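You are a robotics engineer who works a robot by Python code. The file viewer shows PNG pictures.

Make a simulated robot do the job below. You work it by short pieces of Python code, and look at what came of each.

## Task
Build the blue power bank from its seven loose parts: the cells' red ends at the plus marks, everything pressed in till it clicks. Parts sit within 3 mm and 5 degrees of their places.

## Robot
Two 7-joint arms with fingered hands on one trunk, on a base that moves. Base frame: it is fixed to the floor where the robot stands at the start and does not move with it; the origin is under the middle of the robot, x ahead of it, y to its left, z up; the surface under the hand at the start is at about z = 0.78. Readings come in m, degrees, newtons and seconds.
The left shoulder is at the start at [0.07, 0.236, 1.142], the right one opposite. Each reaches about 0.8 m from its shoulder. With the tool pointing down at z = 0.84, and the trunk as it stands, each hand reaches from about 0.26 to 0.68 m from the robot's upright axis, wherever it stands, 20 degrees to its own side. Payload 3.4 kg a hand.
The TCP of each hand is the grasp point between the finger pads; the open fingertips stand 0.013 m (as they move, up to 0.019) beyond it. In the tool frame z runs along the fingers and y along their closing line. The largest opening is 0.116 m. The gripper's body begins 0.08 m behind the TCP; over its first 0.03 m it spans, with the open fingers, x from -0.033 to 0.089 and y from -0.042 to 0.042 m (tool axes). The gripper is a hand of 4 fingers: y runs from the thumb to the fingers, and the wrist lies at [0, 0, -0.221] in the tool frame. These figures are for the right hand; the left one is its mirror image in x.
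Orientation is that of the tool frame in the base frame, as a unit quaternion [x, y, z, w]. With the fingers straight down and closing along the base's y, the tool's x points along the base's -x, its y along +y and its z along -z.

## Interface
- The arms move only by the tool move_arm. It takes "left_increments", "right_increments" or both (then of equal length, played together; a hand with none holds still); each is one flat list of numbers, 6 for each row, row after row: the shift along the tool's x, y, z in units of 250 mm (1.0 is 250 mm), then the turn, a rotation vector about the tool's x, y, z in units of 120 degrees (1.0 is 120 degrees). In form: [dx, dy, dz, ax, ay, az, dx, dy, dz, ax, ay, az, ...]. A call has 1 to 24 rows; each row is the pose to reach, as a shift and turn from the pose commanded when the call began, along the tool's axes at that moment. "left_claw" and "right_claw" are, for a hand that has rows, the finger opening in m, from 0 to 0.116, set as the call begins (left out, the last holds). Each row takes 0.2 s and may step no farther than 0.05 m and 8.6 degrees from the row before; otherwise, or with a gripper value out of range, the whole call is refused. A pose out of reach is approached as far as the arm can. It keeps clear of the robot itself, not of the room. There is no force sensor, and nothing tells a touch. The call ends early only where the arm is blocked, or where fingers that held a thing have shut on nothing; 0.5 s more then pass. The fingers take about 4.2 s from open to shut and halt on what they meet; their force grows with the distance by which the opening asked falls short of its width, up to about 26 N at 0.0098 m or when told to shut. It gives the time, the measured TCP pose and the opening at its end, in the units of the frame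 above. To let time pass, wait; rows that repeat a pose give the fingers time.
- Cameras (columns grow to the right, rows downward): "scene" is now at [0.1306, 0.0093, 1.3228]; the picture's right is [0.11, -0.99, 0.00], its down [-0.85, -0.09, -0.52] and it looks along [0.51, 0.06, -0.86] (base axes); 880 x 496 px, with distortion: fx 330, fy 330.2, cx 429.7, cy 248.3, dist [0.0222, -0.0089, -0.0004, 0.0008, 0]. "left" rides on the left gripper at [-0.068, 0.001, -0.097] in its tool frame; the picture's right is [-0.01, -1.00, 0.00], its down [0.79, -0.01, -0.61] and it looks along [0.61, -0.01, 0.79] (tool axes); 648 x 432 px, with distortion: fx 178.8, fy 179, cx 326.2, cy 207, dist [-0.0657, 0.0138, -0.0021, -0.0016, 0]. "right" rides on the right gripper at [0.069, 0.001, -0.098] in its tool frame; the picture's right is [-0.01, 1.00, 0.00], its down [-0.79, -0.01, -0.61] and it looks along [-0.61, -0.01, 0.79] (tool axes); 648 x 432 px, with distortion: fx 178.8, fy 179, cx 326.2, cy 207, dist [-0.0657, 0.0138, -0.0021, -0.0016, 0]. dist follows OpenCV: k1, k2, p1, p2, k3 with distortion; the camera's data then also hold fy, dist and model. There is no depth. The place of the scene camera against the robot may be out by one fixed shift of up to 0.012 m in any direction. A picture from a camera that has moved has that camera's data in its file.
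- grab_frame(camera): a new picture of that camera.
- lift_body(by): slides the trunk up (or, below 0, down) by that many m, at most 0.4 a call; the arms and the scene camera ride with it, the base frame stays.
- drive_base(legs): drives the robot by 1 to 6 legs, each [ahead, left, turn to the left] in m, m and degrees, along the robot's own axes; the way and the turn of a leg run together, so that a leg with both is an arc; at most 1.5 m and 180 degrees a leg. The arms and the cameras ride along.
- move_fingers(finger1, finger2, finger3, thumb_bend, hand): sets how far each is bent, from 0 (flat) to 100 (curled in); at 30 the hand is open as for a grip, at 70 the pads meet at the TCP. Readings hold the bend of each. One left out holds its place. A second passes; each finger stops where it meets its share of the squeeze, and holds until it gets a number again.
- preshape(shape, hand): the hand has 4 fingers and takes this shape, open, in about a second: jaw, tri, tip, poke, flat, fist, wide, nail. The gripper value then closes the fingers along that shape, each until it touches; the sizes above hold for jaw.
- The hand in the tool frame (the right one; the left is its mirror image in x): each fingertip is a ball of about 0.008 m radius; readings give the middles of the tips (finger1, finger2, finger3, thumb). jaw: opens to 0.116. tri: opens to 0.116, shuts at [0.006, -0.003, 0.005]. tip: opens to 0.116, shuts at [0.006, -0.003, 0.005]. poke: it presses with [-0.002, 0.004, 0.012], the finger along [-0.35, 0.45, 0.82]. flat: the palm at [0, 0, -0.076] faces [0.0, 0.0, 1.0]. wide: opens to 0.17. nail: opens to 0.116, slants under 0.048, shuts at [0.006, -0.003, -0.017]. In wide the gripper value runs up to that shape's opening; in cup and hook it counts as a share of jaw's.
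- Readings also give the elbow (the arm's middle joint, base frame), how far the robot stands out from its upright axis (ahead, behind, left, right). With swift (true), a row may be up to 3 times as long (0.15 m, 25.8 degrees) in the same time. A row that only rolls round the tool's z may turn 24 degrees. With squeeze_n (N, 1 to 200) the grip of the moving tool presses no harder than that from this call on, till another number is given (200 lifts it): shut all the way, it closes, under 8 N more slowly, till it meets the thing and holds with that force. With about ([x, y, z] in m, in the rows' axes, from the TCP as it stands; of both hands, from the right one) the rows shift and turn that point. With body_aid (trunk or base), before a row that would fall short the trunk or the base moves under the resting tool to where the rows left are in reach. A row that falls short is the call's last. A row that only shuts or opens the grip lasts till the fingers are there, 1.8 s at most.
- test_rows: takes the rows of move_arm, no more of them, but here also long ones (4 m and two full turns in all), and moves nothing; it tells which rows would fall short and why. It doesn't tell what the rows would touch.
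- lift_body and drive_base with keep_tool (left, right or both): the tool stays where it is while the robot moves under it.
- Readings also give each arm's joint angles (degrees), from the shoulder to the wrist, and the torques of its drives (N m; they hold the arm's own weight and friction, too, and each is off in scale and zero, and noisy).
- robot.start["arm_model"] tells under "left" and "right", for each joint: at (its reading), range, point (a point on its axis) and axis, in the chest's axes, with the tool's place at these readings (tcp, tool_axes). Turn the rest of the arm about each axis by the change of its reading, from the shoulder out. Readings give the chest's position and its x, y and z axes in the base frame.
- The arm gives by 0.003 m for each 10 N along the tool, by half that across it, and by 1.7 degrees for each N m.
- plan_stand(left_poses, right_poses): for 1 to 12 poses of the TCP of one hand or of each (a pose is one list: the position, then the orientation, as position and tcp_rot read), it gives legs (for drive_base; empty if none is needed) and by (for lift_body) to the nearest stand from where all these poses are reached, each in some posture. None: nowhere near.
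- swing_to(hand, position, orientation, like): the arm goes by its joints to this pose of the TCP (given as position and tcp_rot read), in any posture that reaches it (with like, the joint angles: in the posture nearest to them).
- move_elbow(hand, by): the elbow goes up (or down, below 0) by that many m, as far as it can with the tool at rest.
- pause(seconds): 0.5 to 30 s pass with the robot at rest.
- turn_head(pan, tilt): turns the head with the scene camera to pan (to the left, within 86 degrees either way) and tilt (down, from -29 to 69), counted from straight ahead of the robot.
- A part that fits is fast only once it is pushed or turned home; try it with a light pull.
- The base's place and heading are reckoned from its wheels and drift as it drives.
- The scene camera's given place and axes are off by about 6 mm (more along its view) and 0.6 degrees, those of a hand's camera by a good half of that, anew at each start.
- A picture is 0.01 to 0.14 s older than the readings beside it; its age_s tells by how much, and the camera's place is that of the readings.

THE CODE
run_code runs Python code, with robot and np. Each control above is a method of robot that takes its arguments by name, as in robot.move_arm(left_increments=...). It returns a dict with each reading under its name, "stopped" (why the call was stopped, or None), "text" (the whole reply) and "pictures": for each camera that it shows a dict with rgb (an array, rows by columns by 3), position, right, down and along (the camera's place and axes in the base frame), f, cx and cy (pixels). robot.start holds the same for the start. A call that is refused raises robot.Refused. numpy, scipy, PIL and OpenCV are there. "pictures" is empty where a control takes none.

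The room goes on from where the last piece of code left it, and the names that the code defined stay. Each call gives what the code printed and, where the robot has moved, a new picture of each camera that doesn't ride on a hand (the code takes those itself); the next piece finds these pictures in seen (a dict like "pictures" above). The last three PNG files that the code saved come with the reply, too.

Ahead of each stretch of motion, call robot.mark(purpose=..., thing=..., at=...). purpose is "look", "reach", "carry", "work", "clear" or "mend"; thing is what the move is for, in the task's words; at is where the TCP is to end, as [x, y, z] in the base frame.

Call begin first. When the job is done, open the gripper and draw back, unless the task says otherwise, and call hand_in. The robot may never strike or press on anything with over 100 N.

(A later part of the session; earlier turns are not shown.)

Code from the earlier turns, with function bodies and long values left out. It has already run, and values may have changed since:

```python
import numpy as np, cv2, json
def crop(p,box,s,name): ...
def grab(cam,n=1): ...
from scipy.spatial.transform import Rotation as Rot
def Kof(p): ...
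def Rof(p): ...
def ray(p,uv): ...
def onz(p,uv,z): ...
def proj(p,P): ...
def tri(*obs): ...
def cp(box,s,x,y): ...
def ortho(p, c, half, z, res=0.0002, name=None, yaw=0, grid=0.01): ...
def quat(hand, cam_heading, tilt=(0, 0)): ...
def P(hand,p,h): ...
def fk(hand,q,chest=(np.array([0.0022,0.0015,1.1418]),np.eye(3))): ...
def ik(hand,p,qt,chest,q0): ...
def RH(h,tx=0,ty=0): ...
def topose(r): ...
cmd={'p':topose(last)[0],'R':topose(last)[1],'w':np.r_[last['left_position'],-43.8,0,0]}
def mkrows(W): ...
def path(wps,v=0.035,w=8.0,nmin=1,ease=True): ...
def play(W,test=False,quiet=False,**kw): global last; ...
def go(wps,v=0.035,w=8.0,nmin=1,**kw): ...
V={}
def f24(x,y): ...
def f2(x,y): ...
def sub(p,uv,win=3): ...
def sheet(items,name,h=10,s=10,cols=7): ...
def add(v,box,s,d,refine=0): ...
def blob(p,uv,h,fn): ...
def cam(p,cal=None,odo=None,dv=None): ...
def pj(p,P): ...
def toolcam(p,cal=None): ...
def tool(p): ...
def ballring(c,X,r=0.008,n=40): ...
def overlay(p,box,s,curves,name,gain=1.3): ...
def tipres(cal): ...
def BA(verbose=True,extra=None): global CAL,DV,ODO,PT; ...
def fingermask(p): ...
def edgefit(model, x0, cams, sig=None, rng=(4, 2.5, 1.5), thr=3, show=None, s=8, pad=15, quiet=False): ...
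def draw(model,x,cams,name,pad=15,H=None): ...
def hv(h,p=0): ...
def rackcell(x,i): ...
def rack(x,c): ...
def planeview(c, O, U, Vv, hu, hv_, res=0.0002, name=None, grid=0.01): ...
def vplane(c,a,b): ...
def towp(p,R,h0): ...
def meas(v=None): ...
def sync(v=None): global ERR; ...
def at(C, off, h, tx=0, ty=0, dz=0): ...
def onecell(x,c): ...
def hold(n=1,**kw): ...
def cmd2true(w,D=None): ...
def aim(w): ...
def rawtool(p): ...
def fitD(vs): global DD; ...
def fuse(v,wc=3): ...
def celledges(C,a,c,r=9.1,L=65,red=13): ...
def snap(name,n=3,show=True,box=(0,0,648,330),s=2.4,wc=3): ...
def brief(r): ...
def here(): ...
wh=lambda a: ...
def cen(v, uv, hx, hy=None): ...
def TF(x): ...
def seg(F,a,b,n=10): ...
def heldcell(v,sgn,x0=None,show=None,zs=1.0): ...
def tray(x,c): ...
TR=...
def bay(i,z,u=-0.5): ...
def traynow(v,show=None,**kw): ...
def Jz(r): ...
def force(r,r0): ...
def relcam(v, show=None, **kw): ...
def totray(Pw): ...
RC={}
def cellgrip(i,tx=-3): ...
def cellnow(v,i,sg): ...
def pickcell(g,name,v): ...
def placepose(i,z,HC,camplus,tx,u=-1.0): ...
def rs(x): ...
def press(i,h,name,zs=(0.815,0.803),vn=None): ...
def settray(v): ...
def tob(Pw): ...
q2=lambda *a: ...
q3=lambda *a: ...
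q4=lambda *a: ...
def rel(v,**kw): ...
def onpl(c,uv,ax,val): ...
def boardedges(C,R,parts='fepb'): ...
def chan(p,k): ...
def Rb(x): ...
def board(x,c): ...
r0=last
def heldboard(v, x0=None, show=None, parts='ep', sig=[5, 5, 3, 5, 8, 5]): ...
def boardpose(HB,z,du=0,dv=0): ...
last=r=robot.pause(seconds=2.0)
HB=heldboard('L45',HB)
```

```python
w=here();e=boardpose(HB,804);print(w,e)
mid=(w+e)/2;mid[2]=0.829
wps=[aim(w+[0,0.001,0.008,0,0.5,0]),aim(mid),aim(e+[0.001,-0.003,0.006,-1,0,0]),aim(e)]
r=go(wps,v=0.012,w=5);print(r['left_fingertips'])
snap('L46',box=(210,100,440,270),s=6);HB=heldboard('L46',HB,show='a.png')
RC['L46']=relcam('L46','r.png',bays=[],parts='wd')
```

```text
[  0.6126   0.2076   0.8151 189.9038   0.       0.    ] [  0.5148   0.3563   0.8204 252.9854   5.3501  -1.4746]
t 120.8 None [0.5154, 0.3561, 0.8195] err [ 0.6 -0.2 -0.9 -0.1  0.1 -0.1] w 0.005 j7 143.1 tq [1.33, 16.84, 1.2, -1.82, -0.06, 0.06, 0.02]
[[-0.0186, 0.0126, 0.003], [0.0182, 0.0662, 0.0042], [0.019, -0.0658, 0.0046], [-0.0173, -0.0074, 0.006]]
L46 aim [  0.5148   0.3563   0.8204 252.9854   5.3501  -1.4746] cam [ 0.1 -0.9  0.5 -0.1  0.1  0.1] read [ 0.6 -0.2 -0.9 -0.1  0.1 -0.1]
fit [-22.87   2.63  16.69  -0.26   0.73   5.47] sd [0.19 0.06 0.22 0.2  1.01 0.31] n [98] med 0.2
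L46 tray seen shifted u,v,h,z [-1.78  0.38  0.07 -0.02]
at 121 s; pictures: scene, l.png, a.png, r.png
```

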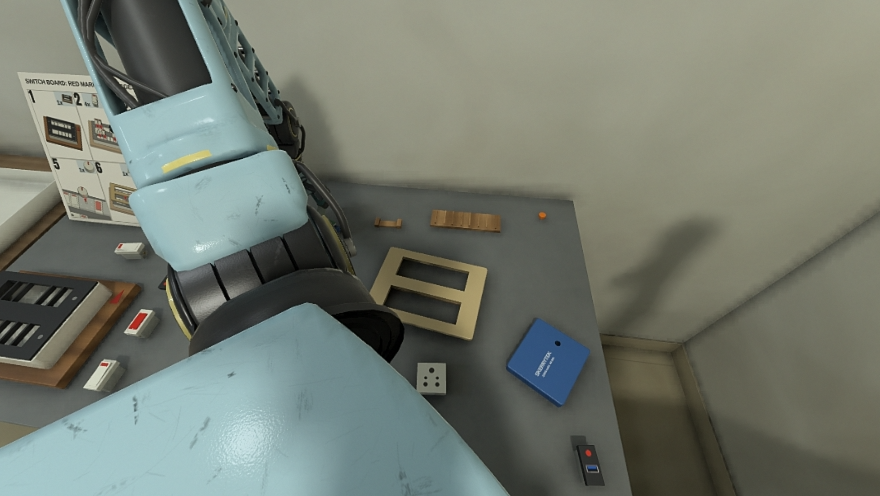

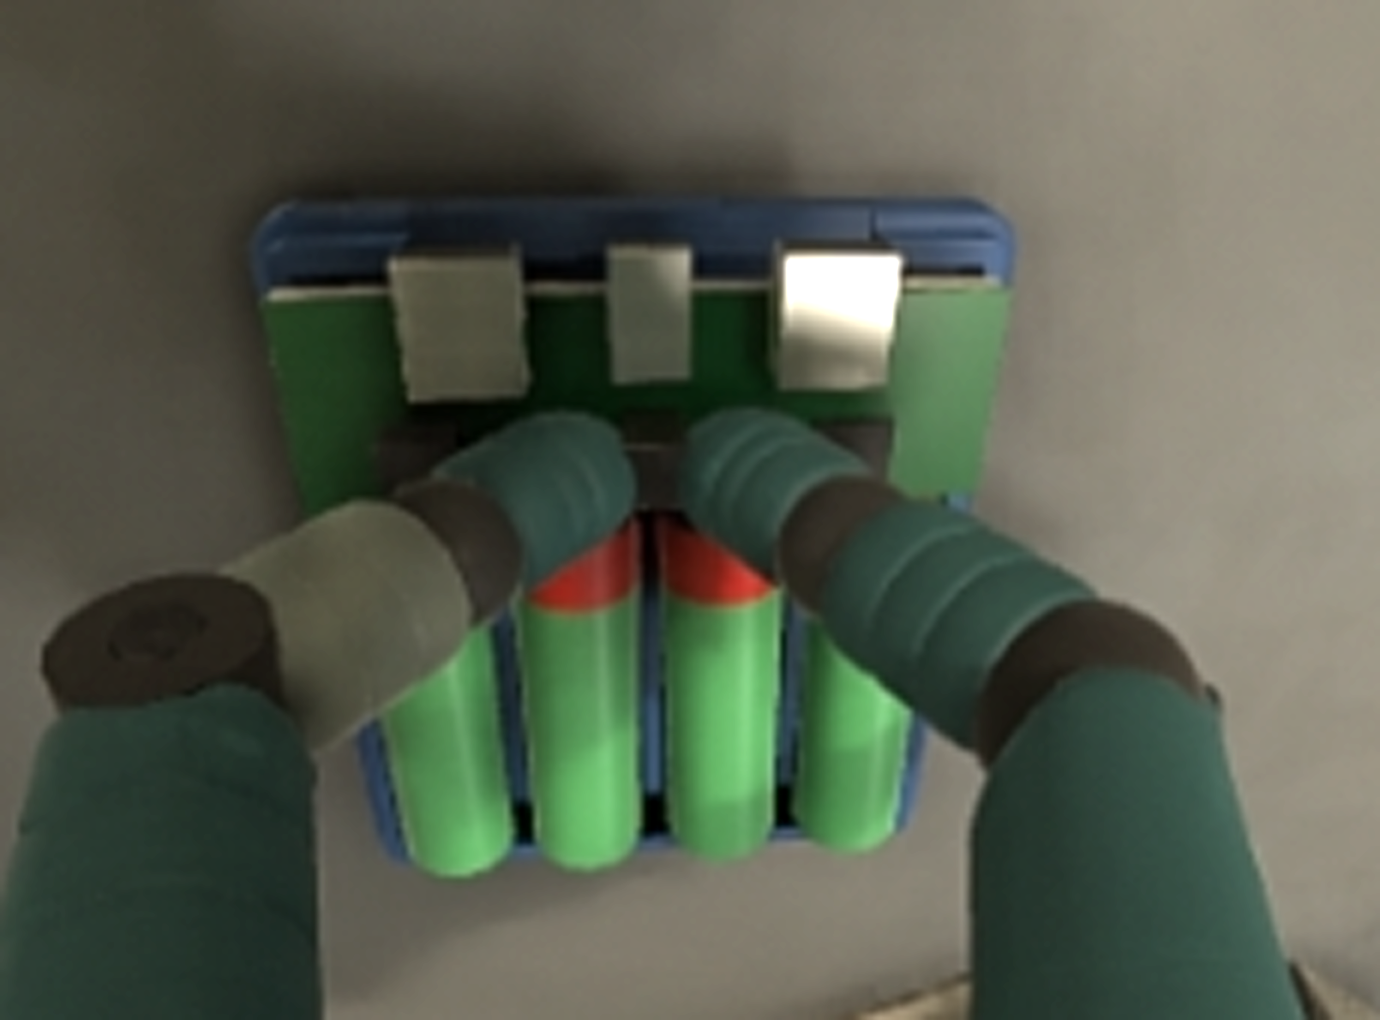

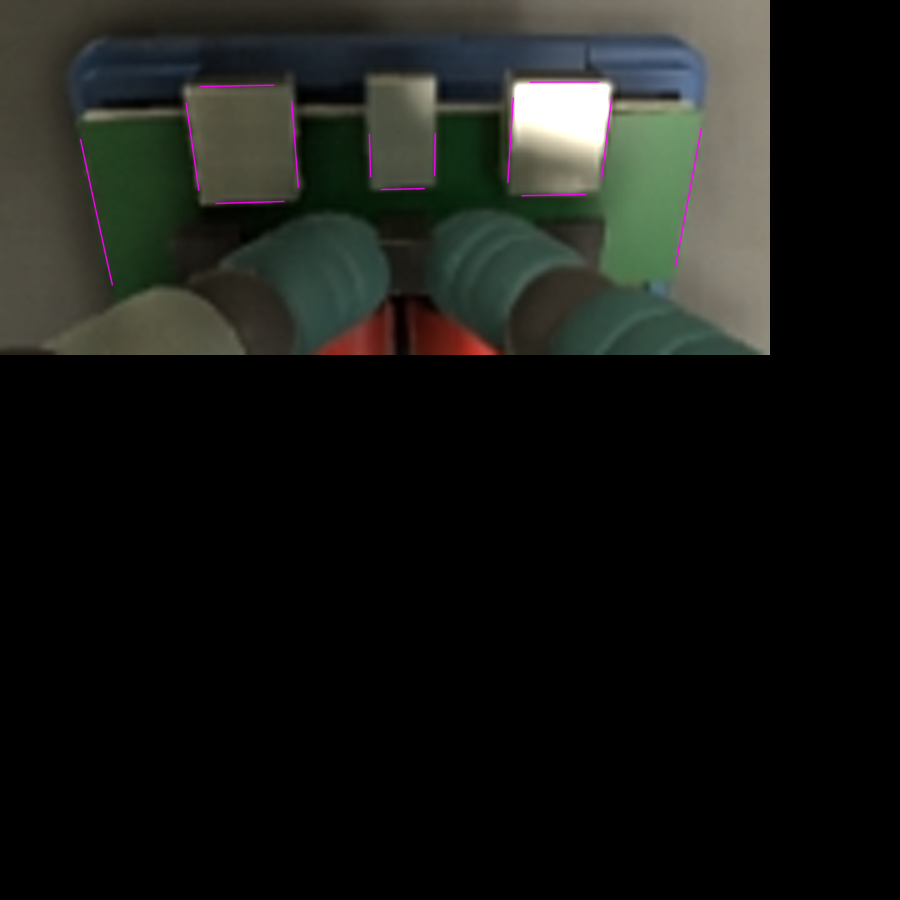

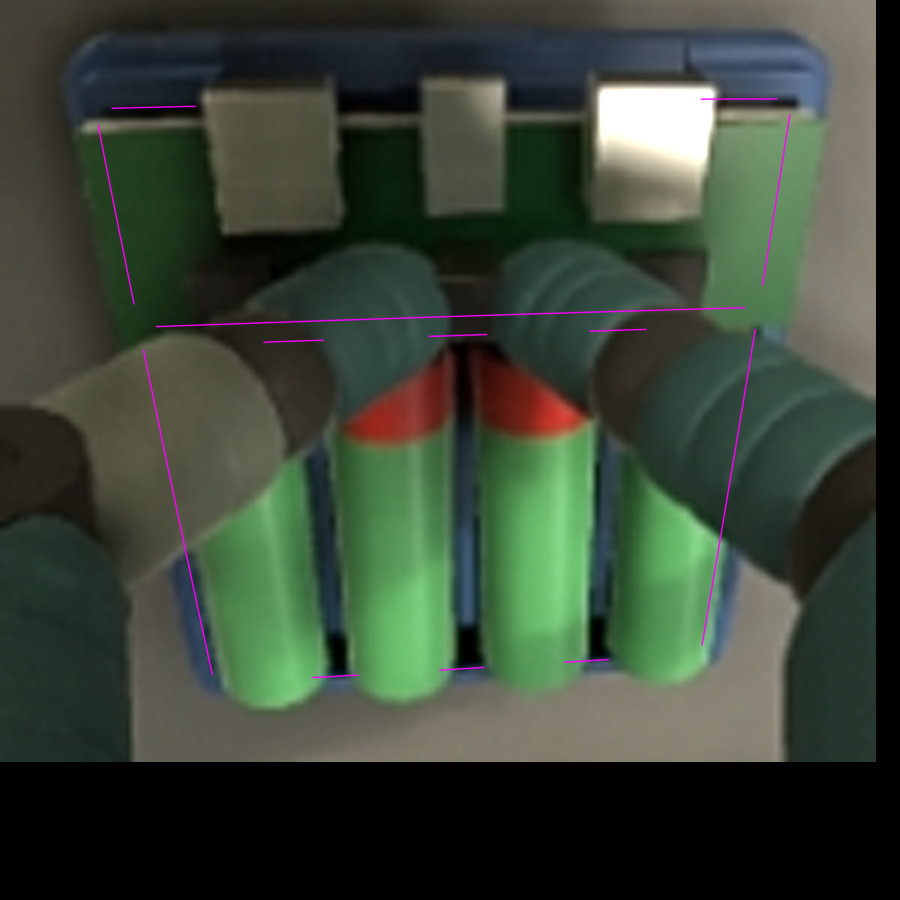

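```python
def trayout(t,s,c):
    F,D=TF(t);dz=t[3];uo,Wo,zs=s[:3];E=[]
    E.append((seg(F,(uo,-40,779+dz),(uo,40,779+dz),24),D((-1,0,0)),'b',1))
    for k in(-1,1):
        E.append((seg(F,(-32,k*Wo,zs+dz),(-12,k*Wo,zs+dz),8),D((0,-k,0)),'R',-1))
        E.append((seg(F,(c.get('u0',61),k*Wo,zs+dz),(64,k*Wo,zs+dz),8),D((0,-k,0)),'R',-1))
        if c.get('lip',1):E.append((seg(F,(TR[7],k*(TR[8]-2),TR[3]+dz),(TR[7],k*(TR[8]-9),TR[3]+dz),8),D((1,0,0)),'B',1))
    return E
cs=[dict(rel('L27',bays=[0,3],parts='wdp'),u0=40),dict(rel('L25',bays=[0,3],parts='wdp'),u0=40)]
for c in cs:
    c['mask']=np.zeros((432,648),bool);c['mask'][185:]=True
TO=edgefit(lambda x,c:trayout([0,0,0,0],x,c),[70,48.5,786],cs,sig=[9,9,.1],show='a.png',thr=4)
def relout(v,show=None,sig=[9,9,3,.4],**kw):
    c=dict(cam(v),**kw);x=edgefit(lambda x,c:trayout(x,TO,c),[*TR[:3],0],[c],sig=sig,rng=(3,2,1.5),thr=4,show=show)
    d=x[:3]-TR[:3];print(v,'tray seen shifted u,v,h,z',np.round([d[:2]@hv(TR[2])[:2],d[:2]@hv(TR[2]+90)[:2],d[2],x[3]],2));RC[v]={'shift':x};return x
relout('L46','l.png');
```

```text
L27 tray seen shifted u,v,h,z [-0.    0.   -0.    0.26]
L25 tray seen shifted u,v,h,z [-0.    0.03 -0.03 -0.33]
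fit [ 69.86  48.69 786.  ] sd [0.04 0.09 0.1 ] n [51, 51] med 0.18
fit [523.83 383.57 252.49  -0.27] sd [0.11 0.11 0.1  0.27] n [69] med 0.18
L46 tray seen shifted u,v,h,z [-2.08  0.08  0.01 -0.27]
at 121 s; pictures: a.png, l.png
```

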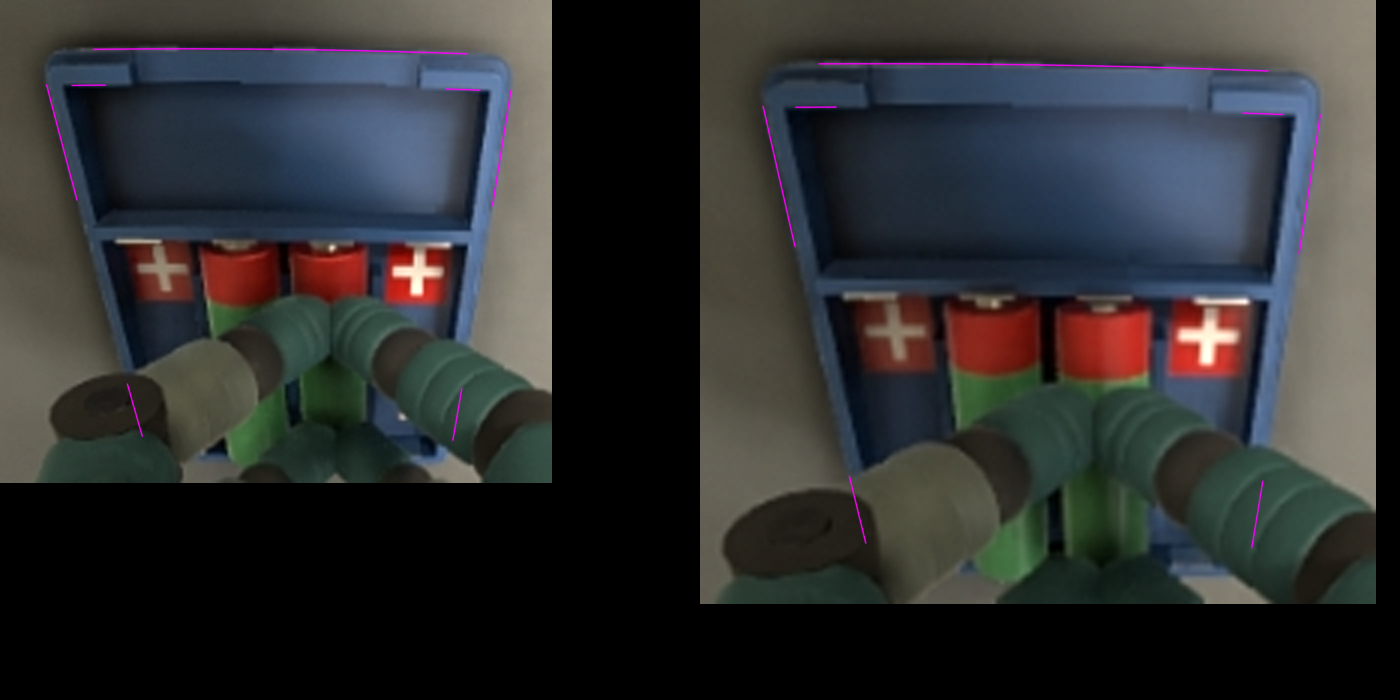

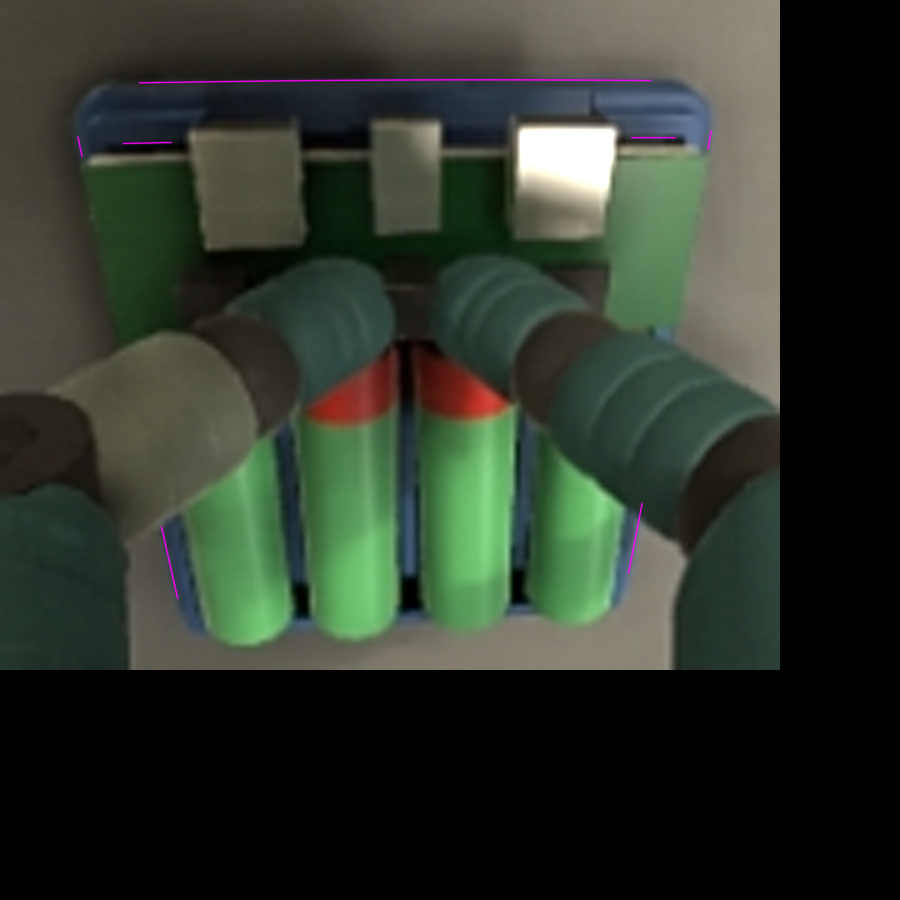

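```python
def boardrel(v):
    global HB
    HB=heldboard(v,HB);x=relout(v);a,R=tool(v);Cw=a+R.apply(HB[:3]/1000);d=Cw*1000-np.r_[x[:2],x[3]]
    e=(Rot.from_euler('z',-x[2],degrees=True)*R*Rot.from_euler('y',180,degrees=True)*Rb(HB)).as_euler('ZYX',degrees=True)
    q=np.r_[d@hv(x[2])-50.2,d@hv(x[2]+90),d[2],e];print('board in bay du,dv,z,yaw,pitch,roll',np.round(q,2));return q
boardrel('L46');settray('L46');HB[4]=1.1
r0=last
r=go([aim(boardpose(HB,801)),aim(boardpose(HB,798))],v=0.003);print('F',force(r,r0))
snap('L47',box=(230,115,410,215),s=8);q=boardrel('L47')
```

```text
fit [-22.87   2.63  16.7   -0.28   0.69   5.47] sd [0.19 0.06 0.22 0.2  1.01 0.31] n [98] med 0.2
fit [523.83 383.57 252.49  -0.27] sd [0.11 0.11 0.1  0.27] n [69] med 0.18
L46 tray seen shifted u,v,h,z [-2.08  0.08  0.01 -0.27]
board in bay du,dv,z,yaw,pitch,roll [  2.     1.02 804.32   0.12  -0.82   0.1 ]
t 121.9 None [0.5147, 0.3567, 0.8147] err [ 0.3 -1.7  0.3 -0.1 -0.1 -0.4] w 0.005 j7 143.0 tq [1.46, 17.03, 1.28, -2.01, -0.14, 0.02, 0.02]
F -0.6
L47 aim [  0.5144   0.3584   0.8144 252.8686   5.4761  -1.0686] cam [ 0.7 -0.2 -0.4 -0.  -0.2 -0.4] read [ 0.3 -1.7  0.3 -0.1 -0.1 -0.4]
fit [-23.17   2.44  16.38   0.11  -0.26   4.12] sd [0.22 0.07 0.35 0.23 1.08 0.46] n [88] med 0.2
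fit [523.84 383.63 252.58  -0.18] sd [0.09 0.09 0.08 0.21] n [64] med 0.1
L47 tray seen shifted u,v,h,z [ 0.1   0.19  0.09 -0.18]
board in bay du,dv,z,yaw,pitch,roll [  0.55  -0.13 798.55   0.4   -1.49  -1.3 ]
at 122 s; pictures: scene, l.png
```

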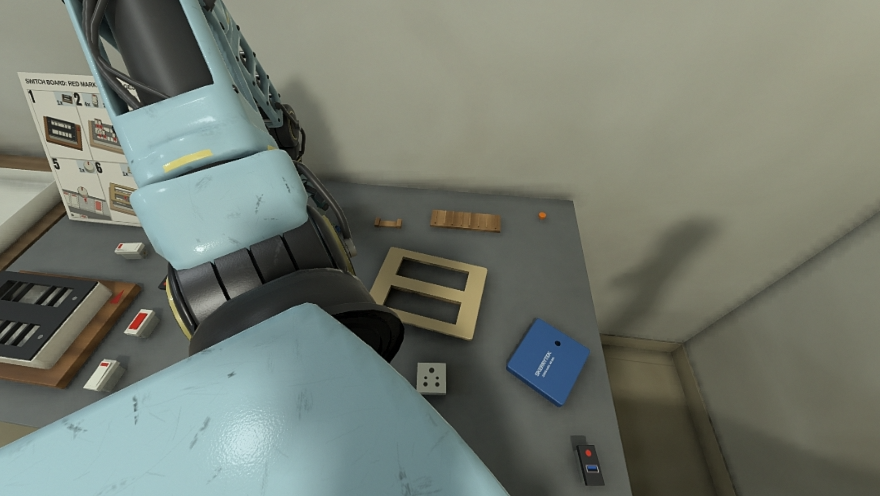

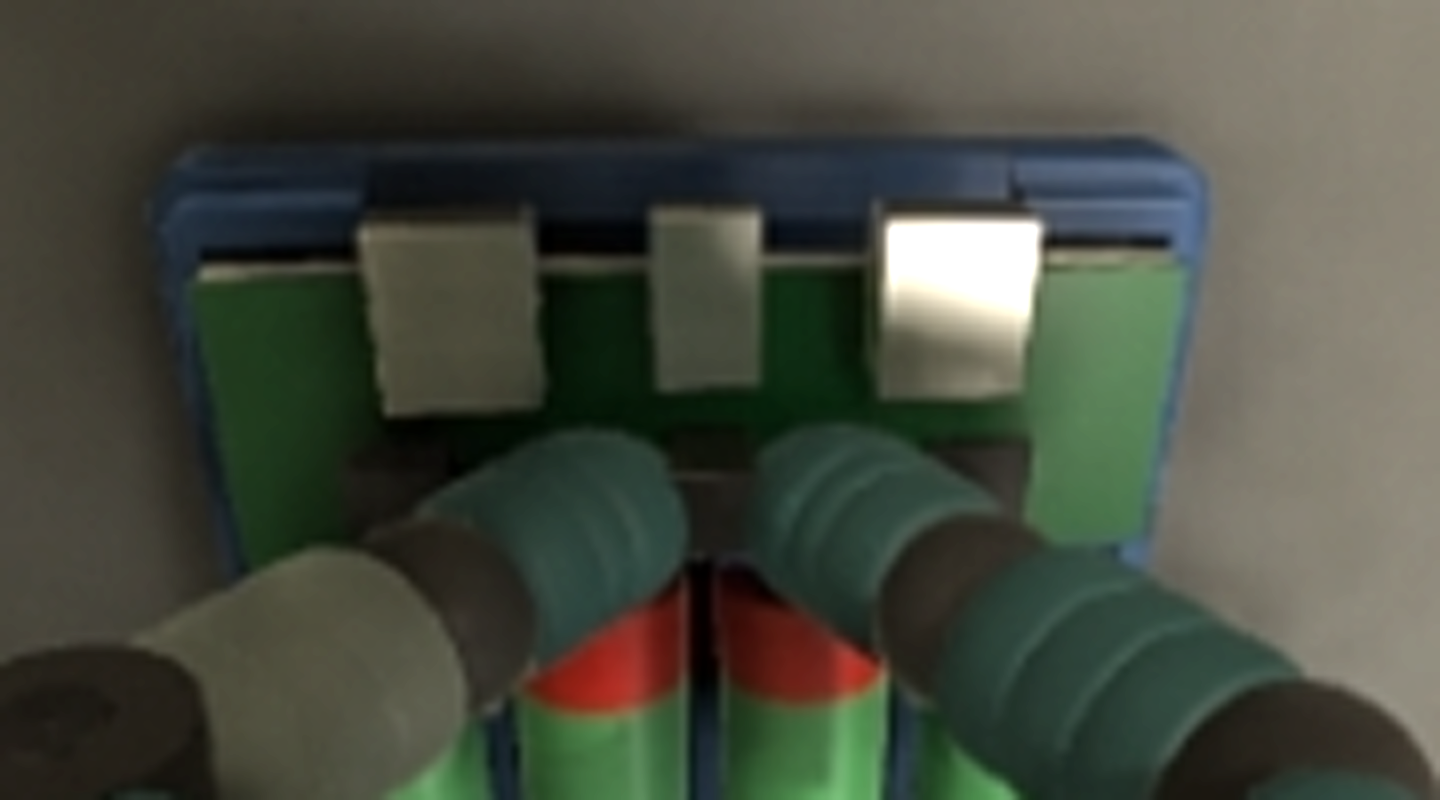

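```python
HB0=np.array([-22.85,2.63,16.7,-0.25,1.1,5.4])
_hb=heldboard
def heldboard(v,x0=None,show=None,parts='p',sig=[5,5,3,5,8,5]): return _hb(v,x0,show,parts,sig)
heldboard('L45',HB0);heldboard('L47',HB0)
r=go([aim(boardpose(HB0,792))],v=0.0025);print('F',force(r,r0),r['left_fingertips'])
snap('L48',box=(230,115,410,215),s=8,wc=1);q=boardrel('L48')
```

```text
fit [-22.94   2.85  16.85  -0.89   0.66   6.97] sd [0.22 0.14 0.36 0.45 1.04 1.1 ] n [78] med 0.11
fit [-23.18   3.12  16.43  -1.87  -0.36   9.32] sd [0.23 0.13 0.38 0.45 0.93 1.  ] n [79] med 0.1
t 122.9 None [0.5148, 0.357, 0.8085] err [ 0.4 -1.4  0.1  0.1 -0.1 -0.4] w 0.005 j7 143.1 tq [1.37, 17.12, 1.3, -2.26, -0.09, 0.03, 0.01]
F -1.0 [[-0.0186, 0.0126, 0.003], [0.0182, 0.0662, 0.0042], [0.019, -0.0658, 0.0046], [-0.0173, -0.0074, 0.006]]
L48 aim [  0.5144   0.3584   0.8084 252.8402   5.4057  -1.0716] cam [ 1.9 -1.7  0.4 -0.  -0.1 -0.4] read [ 0.4 -1.4  0.1  0.1 -0.1 -0.4]
fit [-23.03   3.02  16.55  -1.5    0.2    8.73] sd [0.22 0.14 0.37 0.44 0.98 1.02] n [79] med 0.11
fit [523.89 383.15 252.37  -0.32] sd [0.1  0.1  0.09 0.19] n [67] med 0.21
L48 tray seen shifted u,v,h,z [ 0.55  0.39 -0.11 -0.32]
board in bay du,dv,z,yaw,pitch,roll [  0.43   1.18 792.7   -1.04  -1.28   3.4 ]
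at 123 s; pictures: scene, l.png
```

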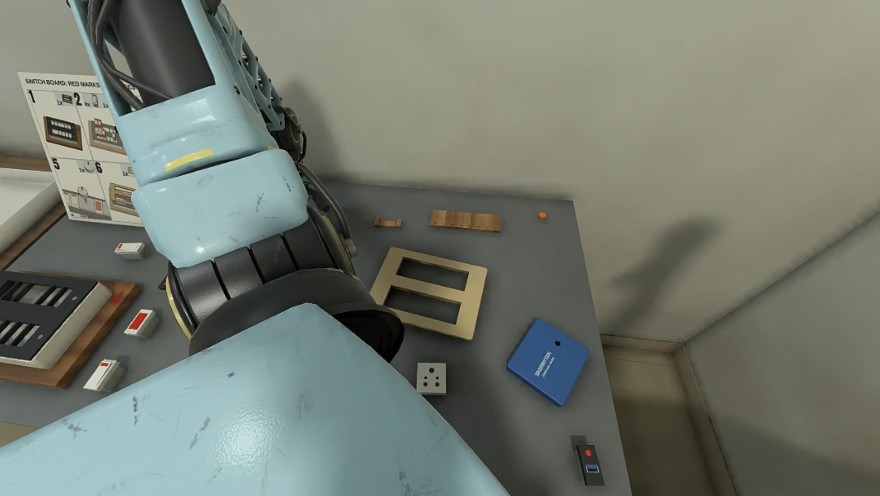

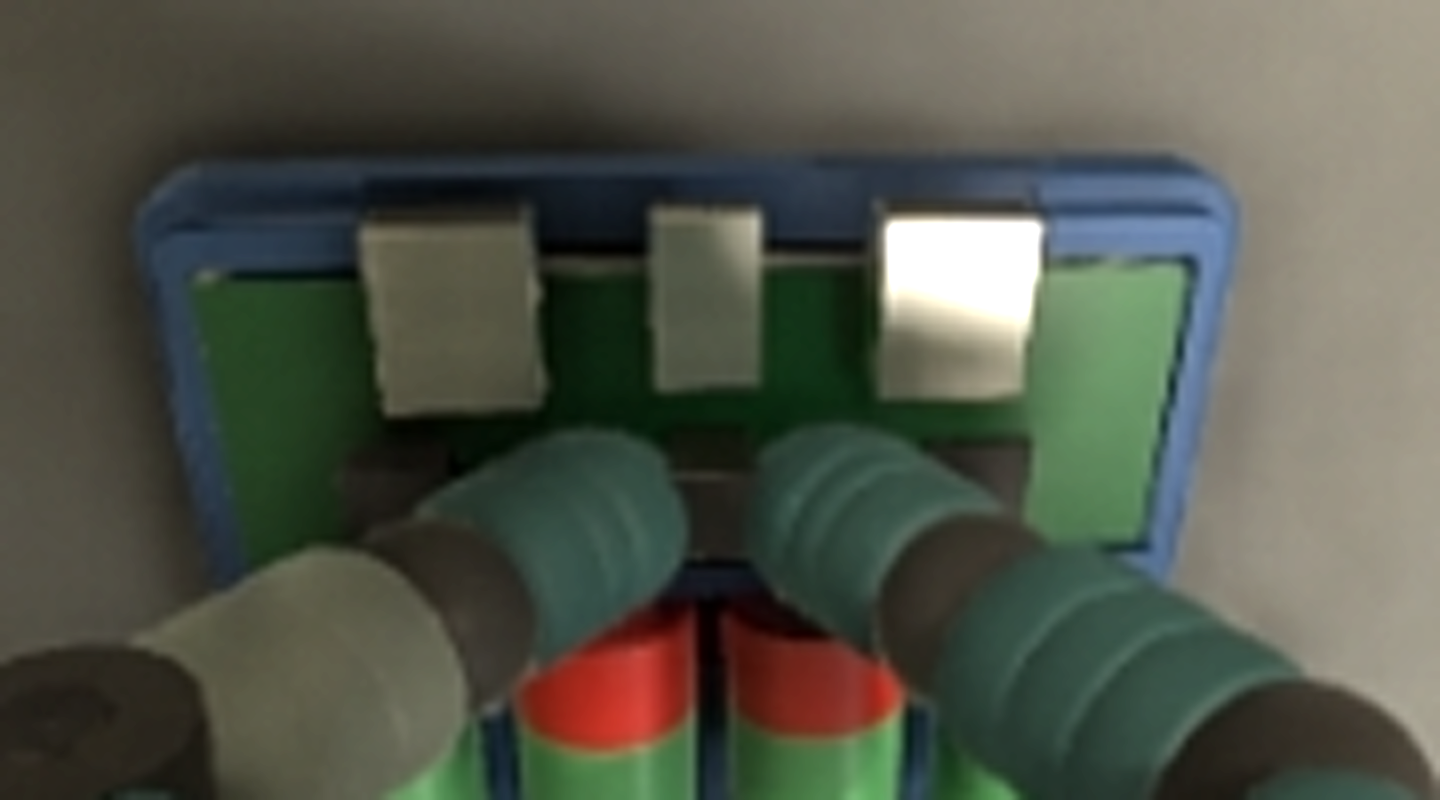

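```python
heldboard=_hb
robot.mark(purpose='work',thing='board',at=list(boardpose(HB0,785)[:3]))
r=go([aim(boardpose(HB0,786,dv=-0.3))],v=0.0025);print('F',force(r,r0),r['left_fingertips'])
snap('L49',box=(230,115,410,215),s=8,wc=0);HB=HB0.copy();q=boardrel('L49')
```

```text
t 123.8 None [0.5148, 0.3573, 0.8045] err [ 0.7 -1.1  2.1 -0.  -0.  -0.2] w 0.005 j7 143.2 tq [1.27, 16.15, 0.96, -1.97, -0.01, 0.1, -0.02]
F 1.5 [[-0.0186, 0.0126, 0.003], [0.0182, 0.0662, 0.0042], [0.019, -0.0658, 0.0046], [-0.0173, -0.0074, 0.006]]
L49 aim [  0.5141   0.3584   0.8024 252.8402   5.4057  -1.0716] cam [ 1.4 -0.9  1.5 -0.1 -0.1 -0.4] read [ 0.7 -1.1  2.1 -0.  -0.  -0.2]
fit [-23.25   3.09  15.54  -1.83   0.81   9.72] sd [0.22 0.13 0.38 0.43 0.89 0.97] n [79] med 0.11
fit [524.38 383.33 252.52   0.38] sd [0.12 0.12 0.1  0.23] n [65] med 0.28
L49 tray seen shifted u,v,h,z [0.23 0.8  0.03 0.38]
board in bay du,dv,z,yaw,pitch,roll [  0.89   0.74 788.65  -1.64  -0.75   4.44]
at 124 s; pictures: scene, l.png
```

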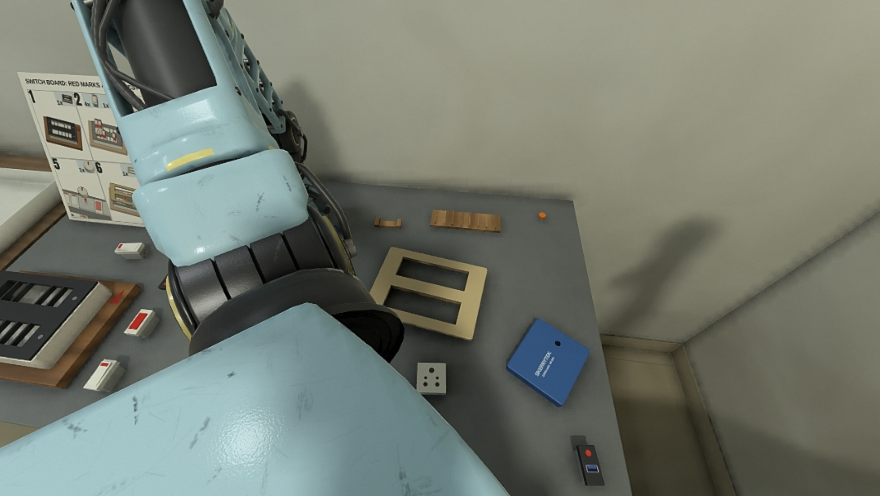

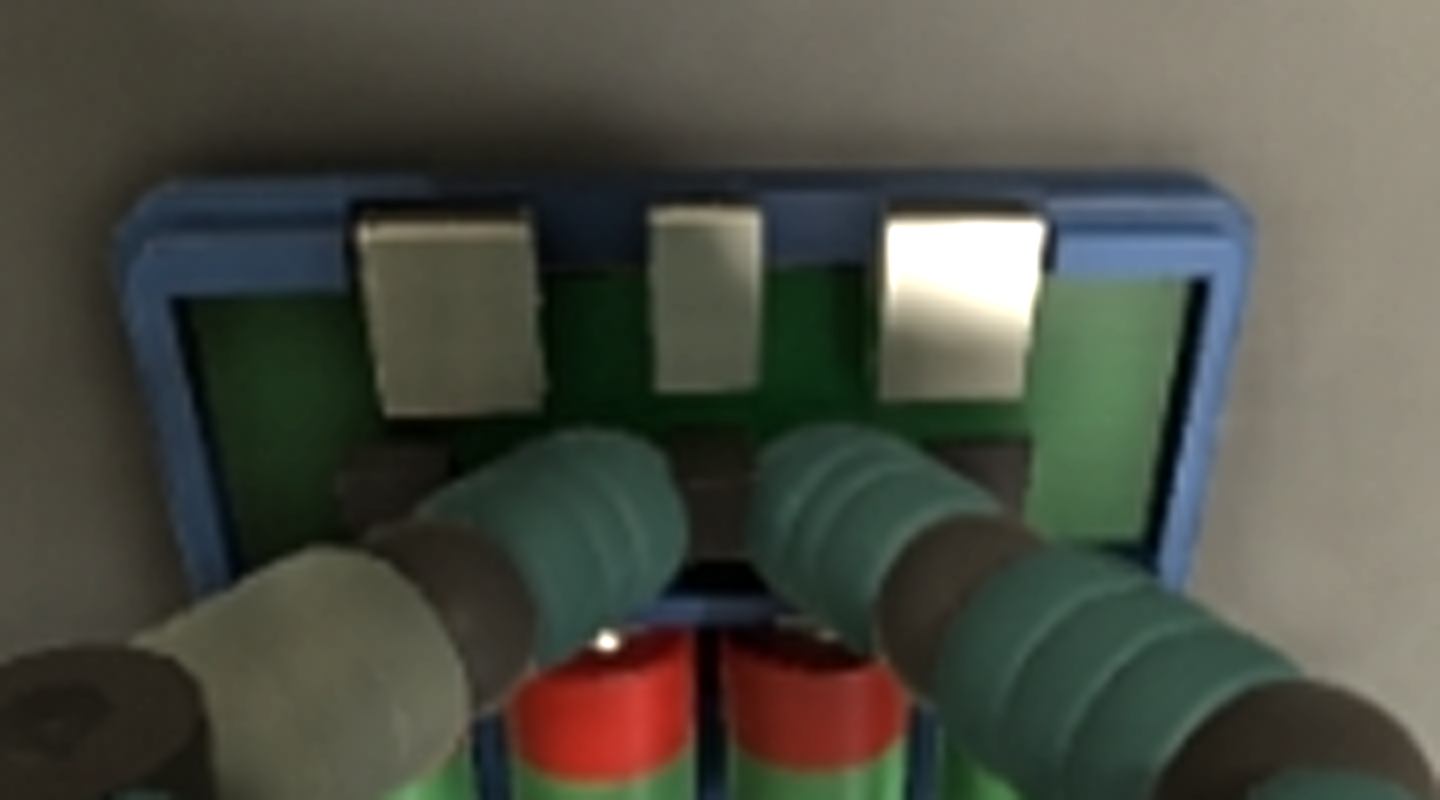

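```python
for z in (782.5,779):
    r=go([aim(boardpose(HB0,z,dv=-0.2,du=-0.2))],v=0.002);print('F',force(r,r0),r['left_fingertips'])
    v='L50_%d'%z;snap(v,box=(230,115,410,215),s=8,wc=0,show='a.png' if z>780 else 'l.png');HB=HB0.copy();q=boardrel(v)
```

```text
t 124.3 None [0.5157, 0.3584, 0.8021] err [ 1.4 -0.2  3.2  0.1 -0.1 -0.6] w 0.005 j7 143.0 tq [1.41, 13.84, -0.21, -1.52, -0.12, 0.09, -0.03]
F 7.3 [[-0.0186, 0.0126, 0.003], [0.0182, 0.0662, 0.0042], [0.019, -0.0658, 0.0046], [-0.0173, -0.0074, 0.006]]
L50_782 aim [  0.5143   0.3586   0.7989 252.8402   5.4057  -1.0716] cam [ 0.5 -0.   3.8  0.1 -0.2 -0.4] read [ 1.4 -0.2  3.2  0.1 -0.1 -0.6]
fit [-23.44   2.81  15.21  -1.59   0.23   8.8 ] sd [0.21 0.13 0.36 0.44 0.88 1.01] n [79] med 0.1
fit [524.26 384.05 252.57   0.36] sd [0.11 0.12 0.09 0.26] n [61] med 0.2
L50_782 tray seen shifted u,v,h,z [-0.42  0.47  0.08  0.36]
board in bay du,dv,z,yaw,pitch,roll [  0.72   0.61 787.3   -1.27  -1.46   3.59]
t 125.0 None [0.5155, 0.3583, 0.8018] err [ 1.2 -0.3  6.4  0.  -0.1 -0.1] w 0.005 j7 143.3 tq [0.61, 8.26, -0.5, -0.32, -0.1, 0.11, -0.07]
F 21.1 [[-0.0186, 0.0126, 0.003], [0.0182, 0.0662, 0.0042], [0.019, -0.0658, 0.0046], [-0.0173, -0.0074, 0.006]]
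L50_779 aim [  0.5143   0.3586   0.7954 252.8402   5.4057  -1.0716] cam [ 1.8 -1.8  6.   0.1 -0.1 -0.2] read [ 1.2 -0.3  6.4  0.  -0.1 -0.1]
fit [-23.42   2.82  14.92  -1.67   0.66   9.33] sd [0.2  0.13 0.35 0.44 0.9  1.  ] n [79] med 0.1
fit [524.82 383.01 252.59   0.05] sd [0.12 0.12 0.09 0.27] n [65] med 0.19
L50_779 tray seen shifted u,v,h,z [0.4  1.32 0.1  0.05]
board in bay du,dv,z,yaw,pitch,roll [  0.54   0.56 786.94  -1.41  -0.72   4.08]
at 125 s; pictures: scene, a.png, l.png
```

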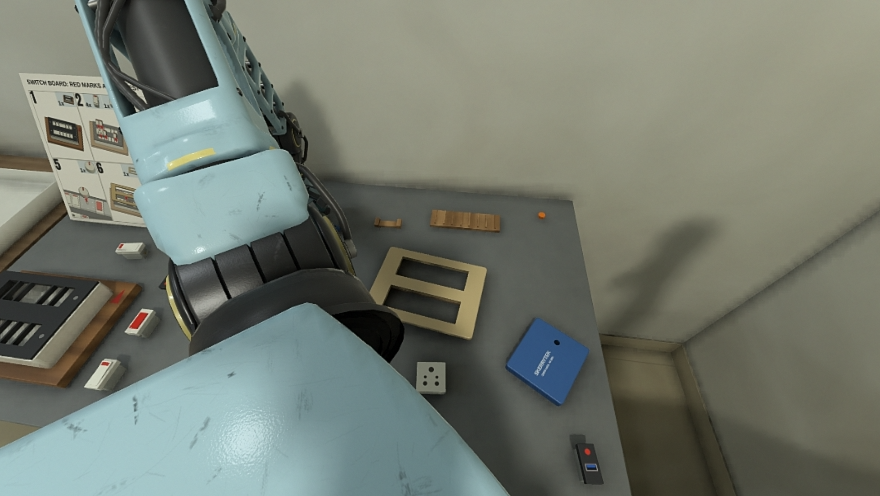

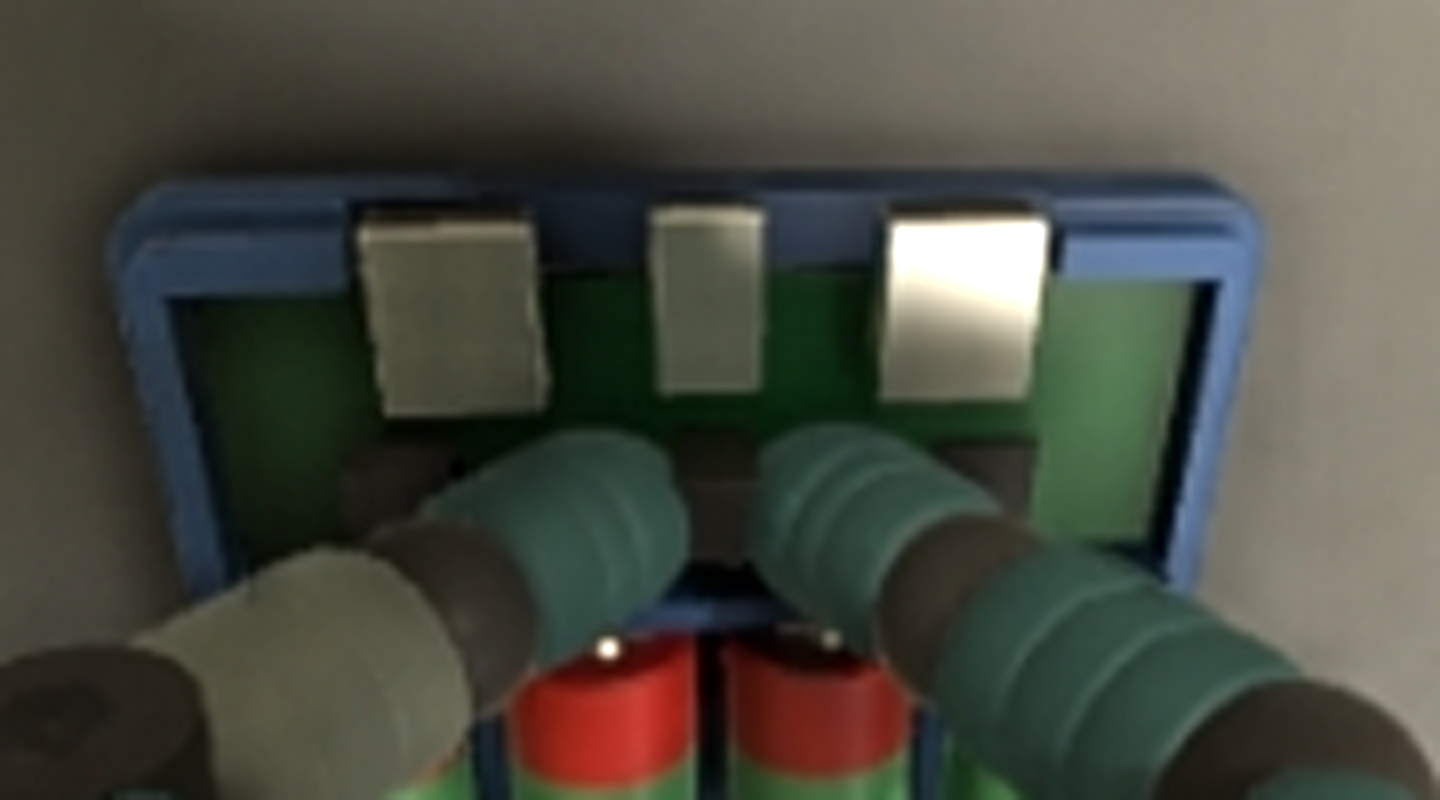

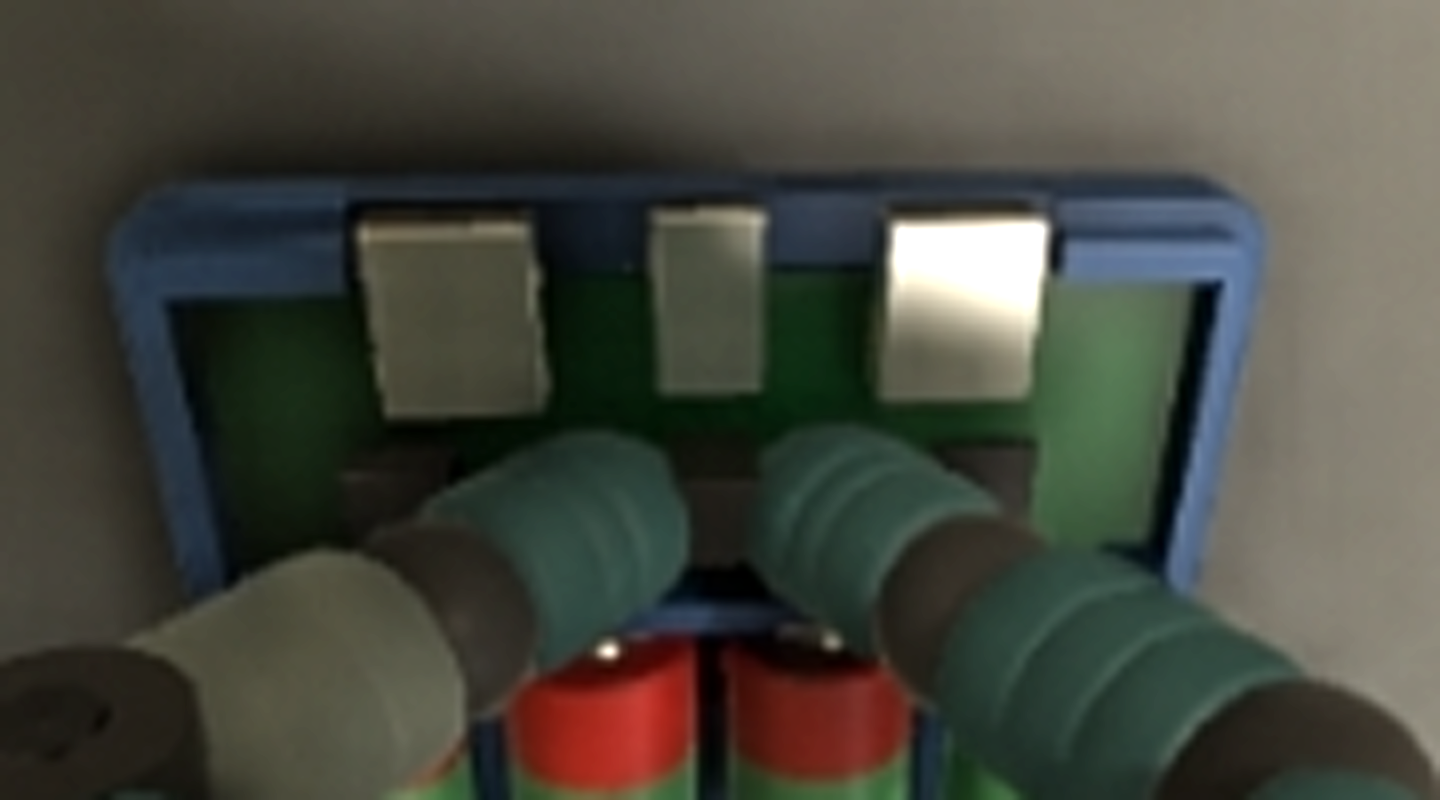

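```python
r=go([aim(boardpose(HB0,776,dv=-0.2,du=-0.2))],v=0.002);print('F',force(r,r0))
snap('L51',box=(230,115,410,215),s=8,wc=0,show='a.png');HB=HB0.copy();q=boardrel('L51')
r=go([aim(boardpose(HB0,789.5,dv=-0.2,du=-0.2))],v=0.003);print('F',force(r,r0),r['left_fingertips'])
snap('L52',box=(230,115,410,215),s=8,wc=1);HB=HB0.copy();q=boardrel('L52')
```

```text
t 125.6 None [0.5154, 0.3583, 0.8016] err [ 1.1 -0.3  9.2  0.  -0.1 -0.1] w 0.005 j7 143.2 tq [-0.34, 4.68, 0.16, 0.52, 0.03, -0.01, 0.0]
F 30.0
L51 aim [  0.5143   0.3586   0.7924 252.8402   5.4057  -1.0716] cam [ 1.6 -1.8  8.7  0.1 -0.2 -0.2] read [ 1.1 -0.3  9.2  0.  -0.1 -0.1]
fit [-23.39   2.91  14.8   -1.61   0.46   9.19] sd [0.23 0.14 0.38 0.49 1.05 1.09] n [79] med 0.19
fit [524.89 383.1  252.43  -0.2 ] sd [0.09 0.09 0.09 0.2 ] n [65] med 0.18
L51 tray seen shifted u,v,h,z [ 0.29  1.36 -0.06 -0.2 ]
board in bay du,dv,z,yaw,pitch,roll [  0.64   0.63 787.1   -1.17  -0.93   3.96]
t 127.1 None [0.514, 0.3577, 0.8053] err [-0.3 -0.9 -0.6 -0.1  0.2 -0.1] w 0.0052 j7 143.4 tq [1.49, 18.84, 1.28, -1.92, -0.08, 0.19, 0.0]
F -4.7 [[-0.0186, 0.0126, 0.003], [0.0182, 0.0662, 0.0042], [0.019, -0.0658, 0.0046], [-0.0173, -0.0074, 0.006]]
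L52 aim [  0.5143   0.3586   0.8059 252.8402   5.4057  -1.0716] cam [ 0.4 -1.3 -0.4  0.1  0.2  0. ] read [-0.3 -0.9 -0.6 -0.1  0.2 -0.1]
fit [-23.7    3.44  15.68  -2.38  -1.23  10.86] sd [0.28 0.16 0.43 0.62 1.11 1.24] n [79] med 0.2
fit [523.42 383.96 251.87   0.33] sd [0.11 0.11 0.1  0.22] n [59] med 0.21
L52 tray seen shifted u,v,h,z [-0.08 -0.3  -0.62  0.33]
board in bay du,dv,z,yaw,pitch,roll [  1.38   1.81 789.8   -1.27  -2.55   5.39]
at 127 s; pictures: scene, a.png, l.png
```

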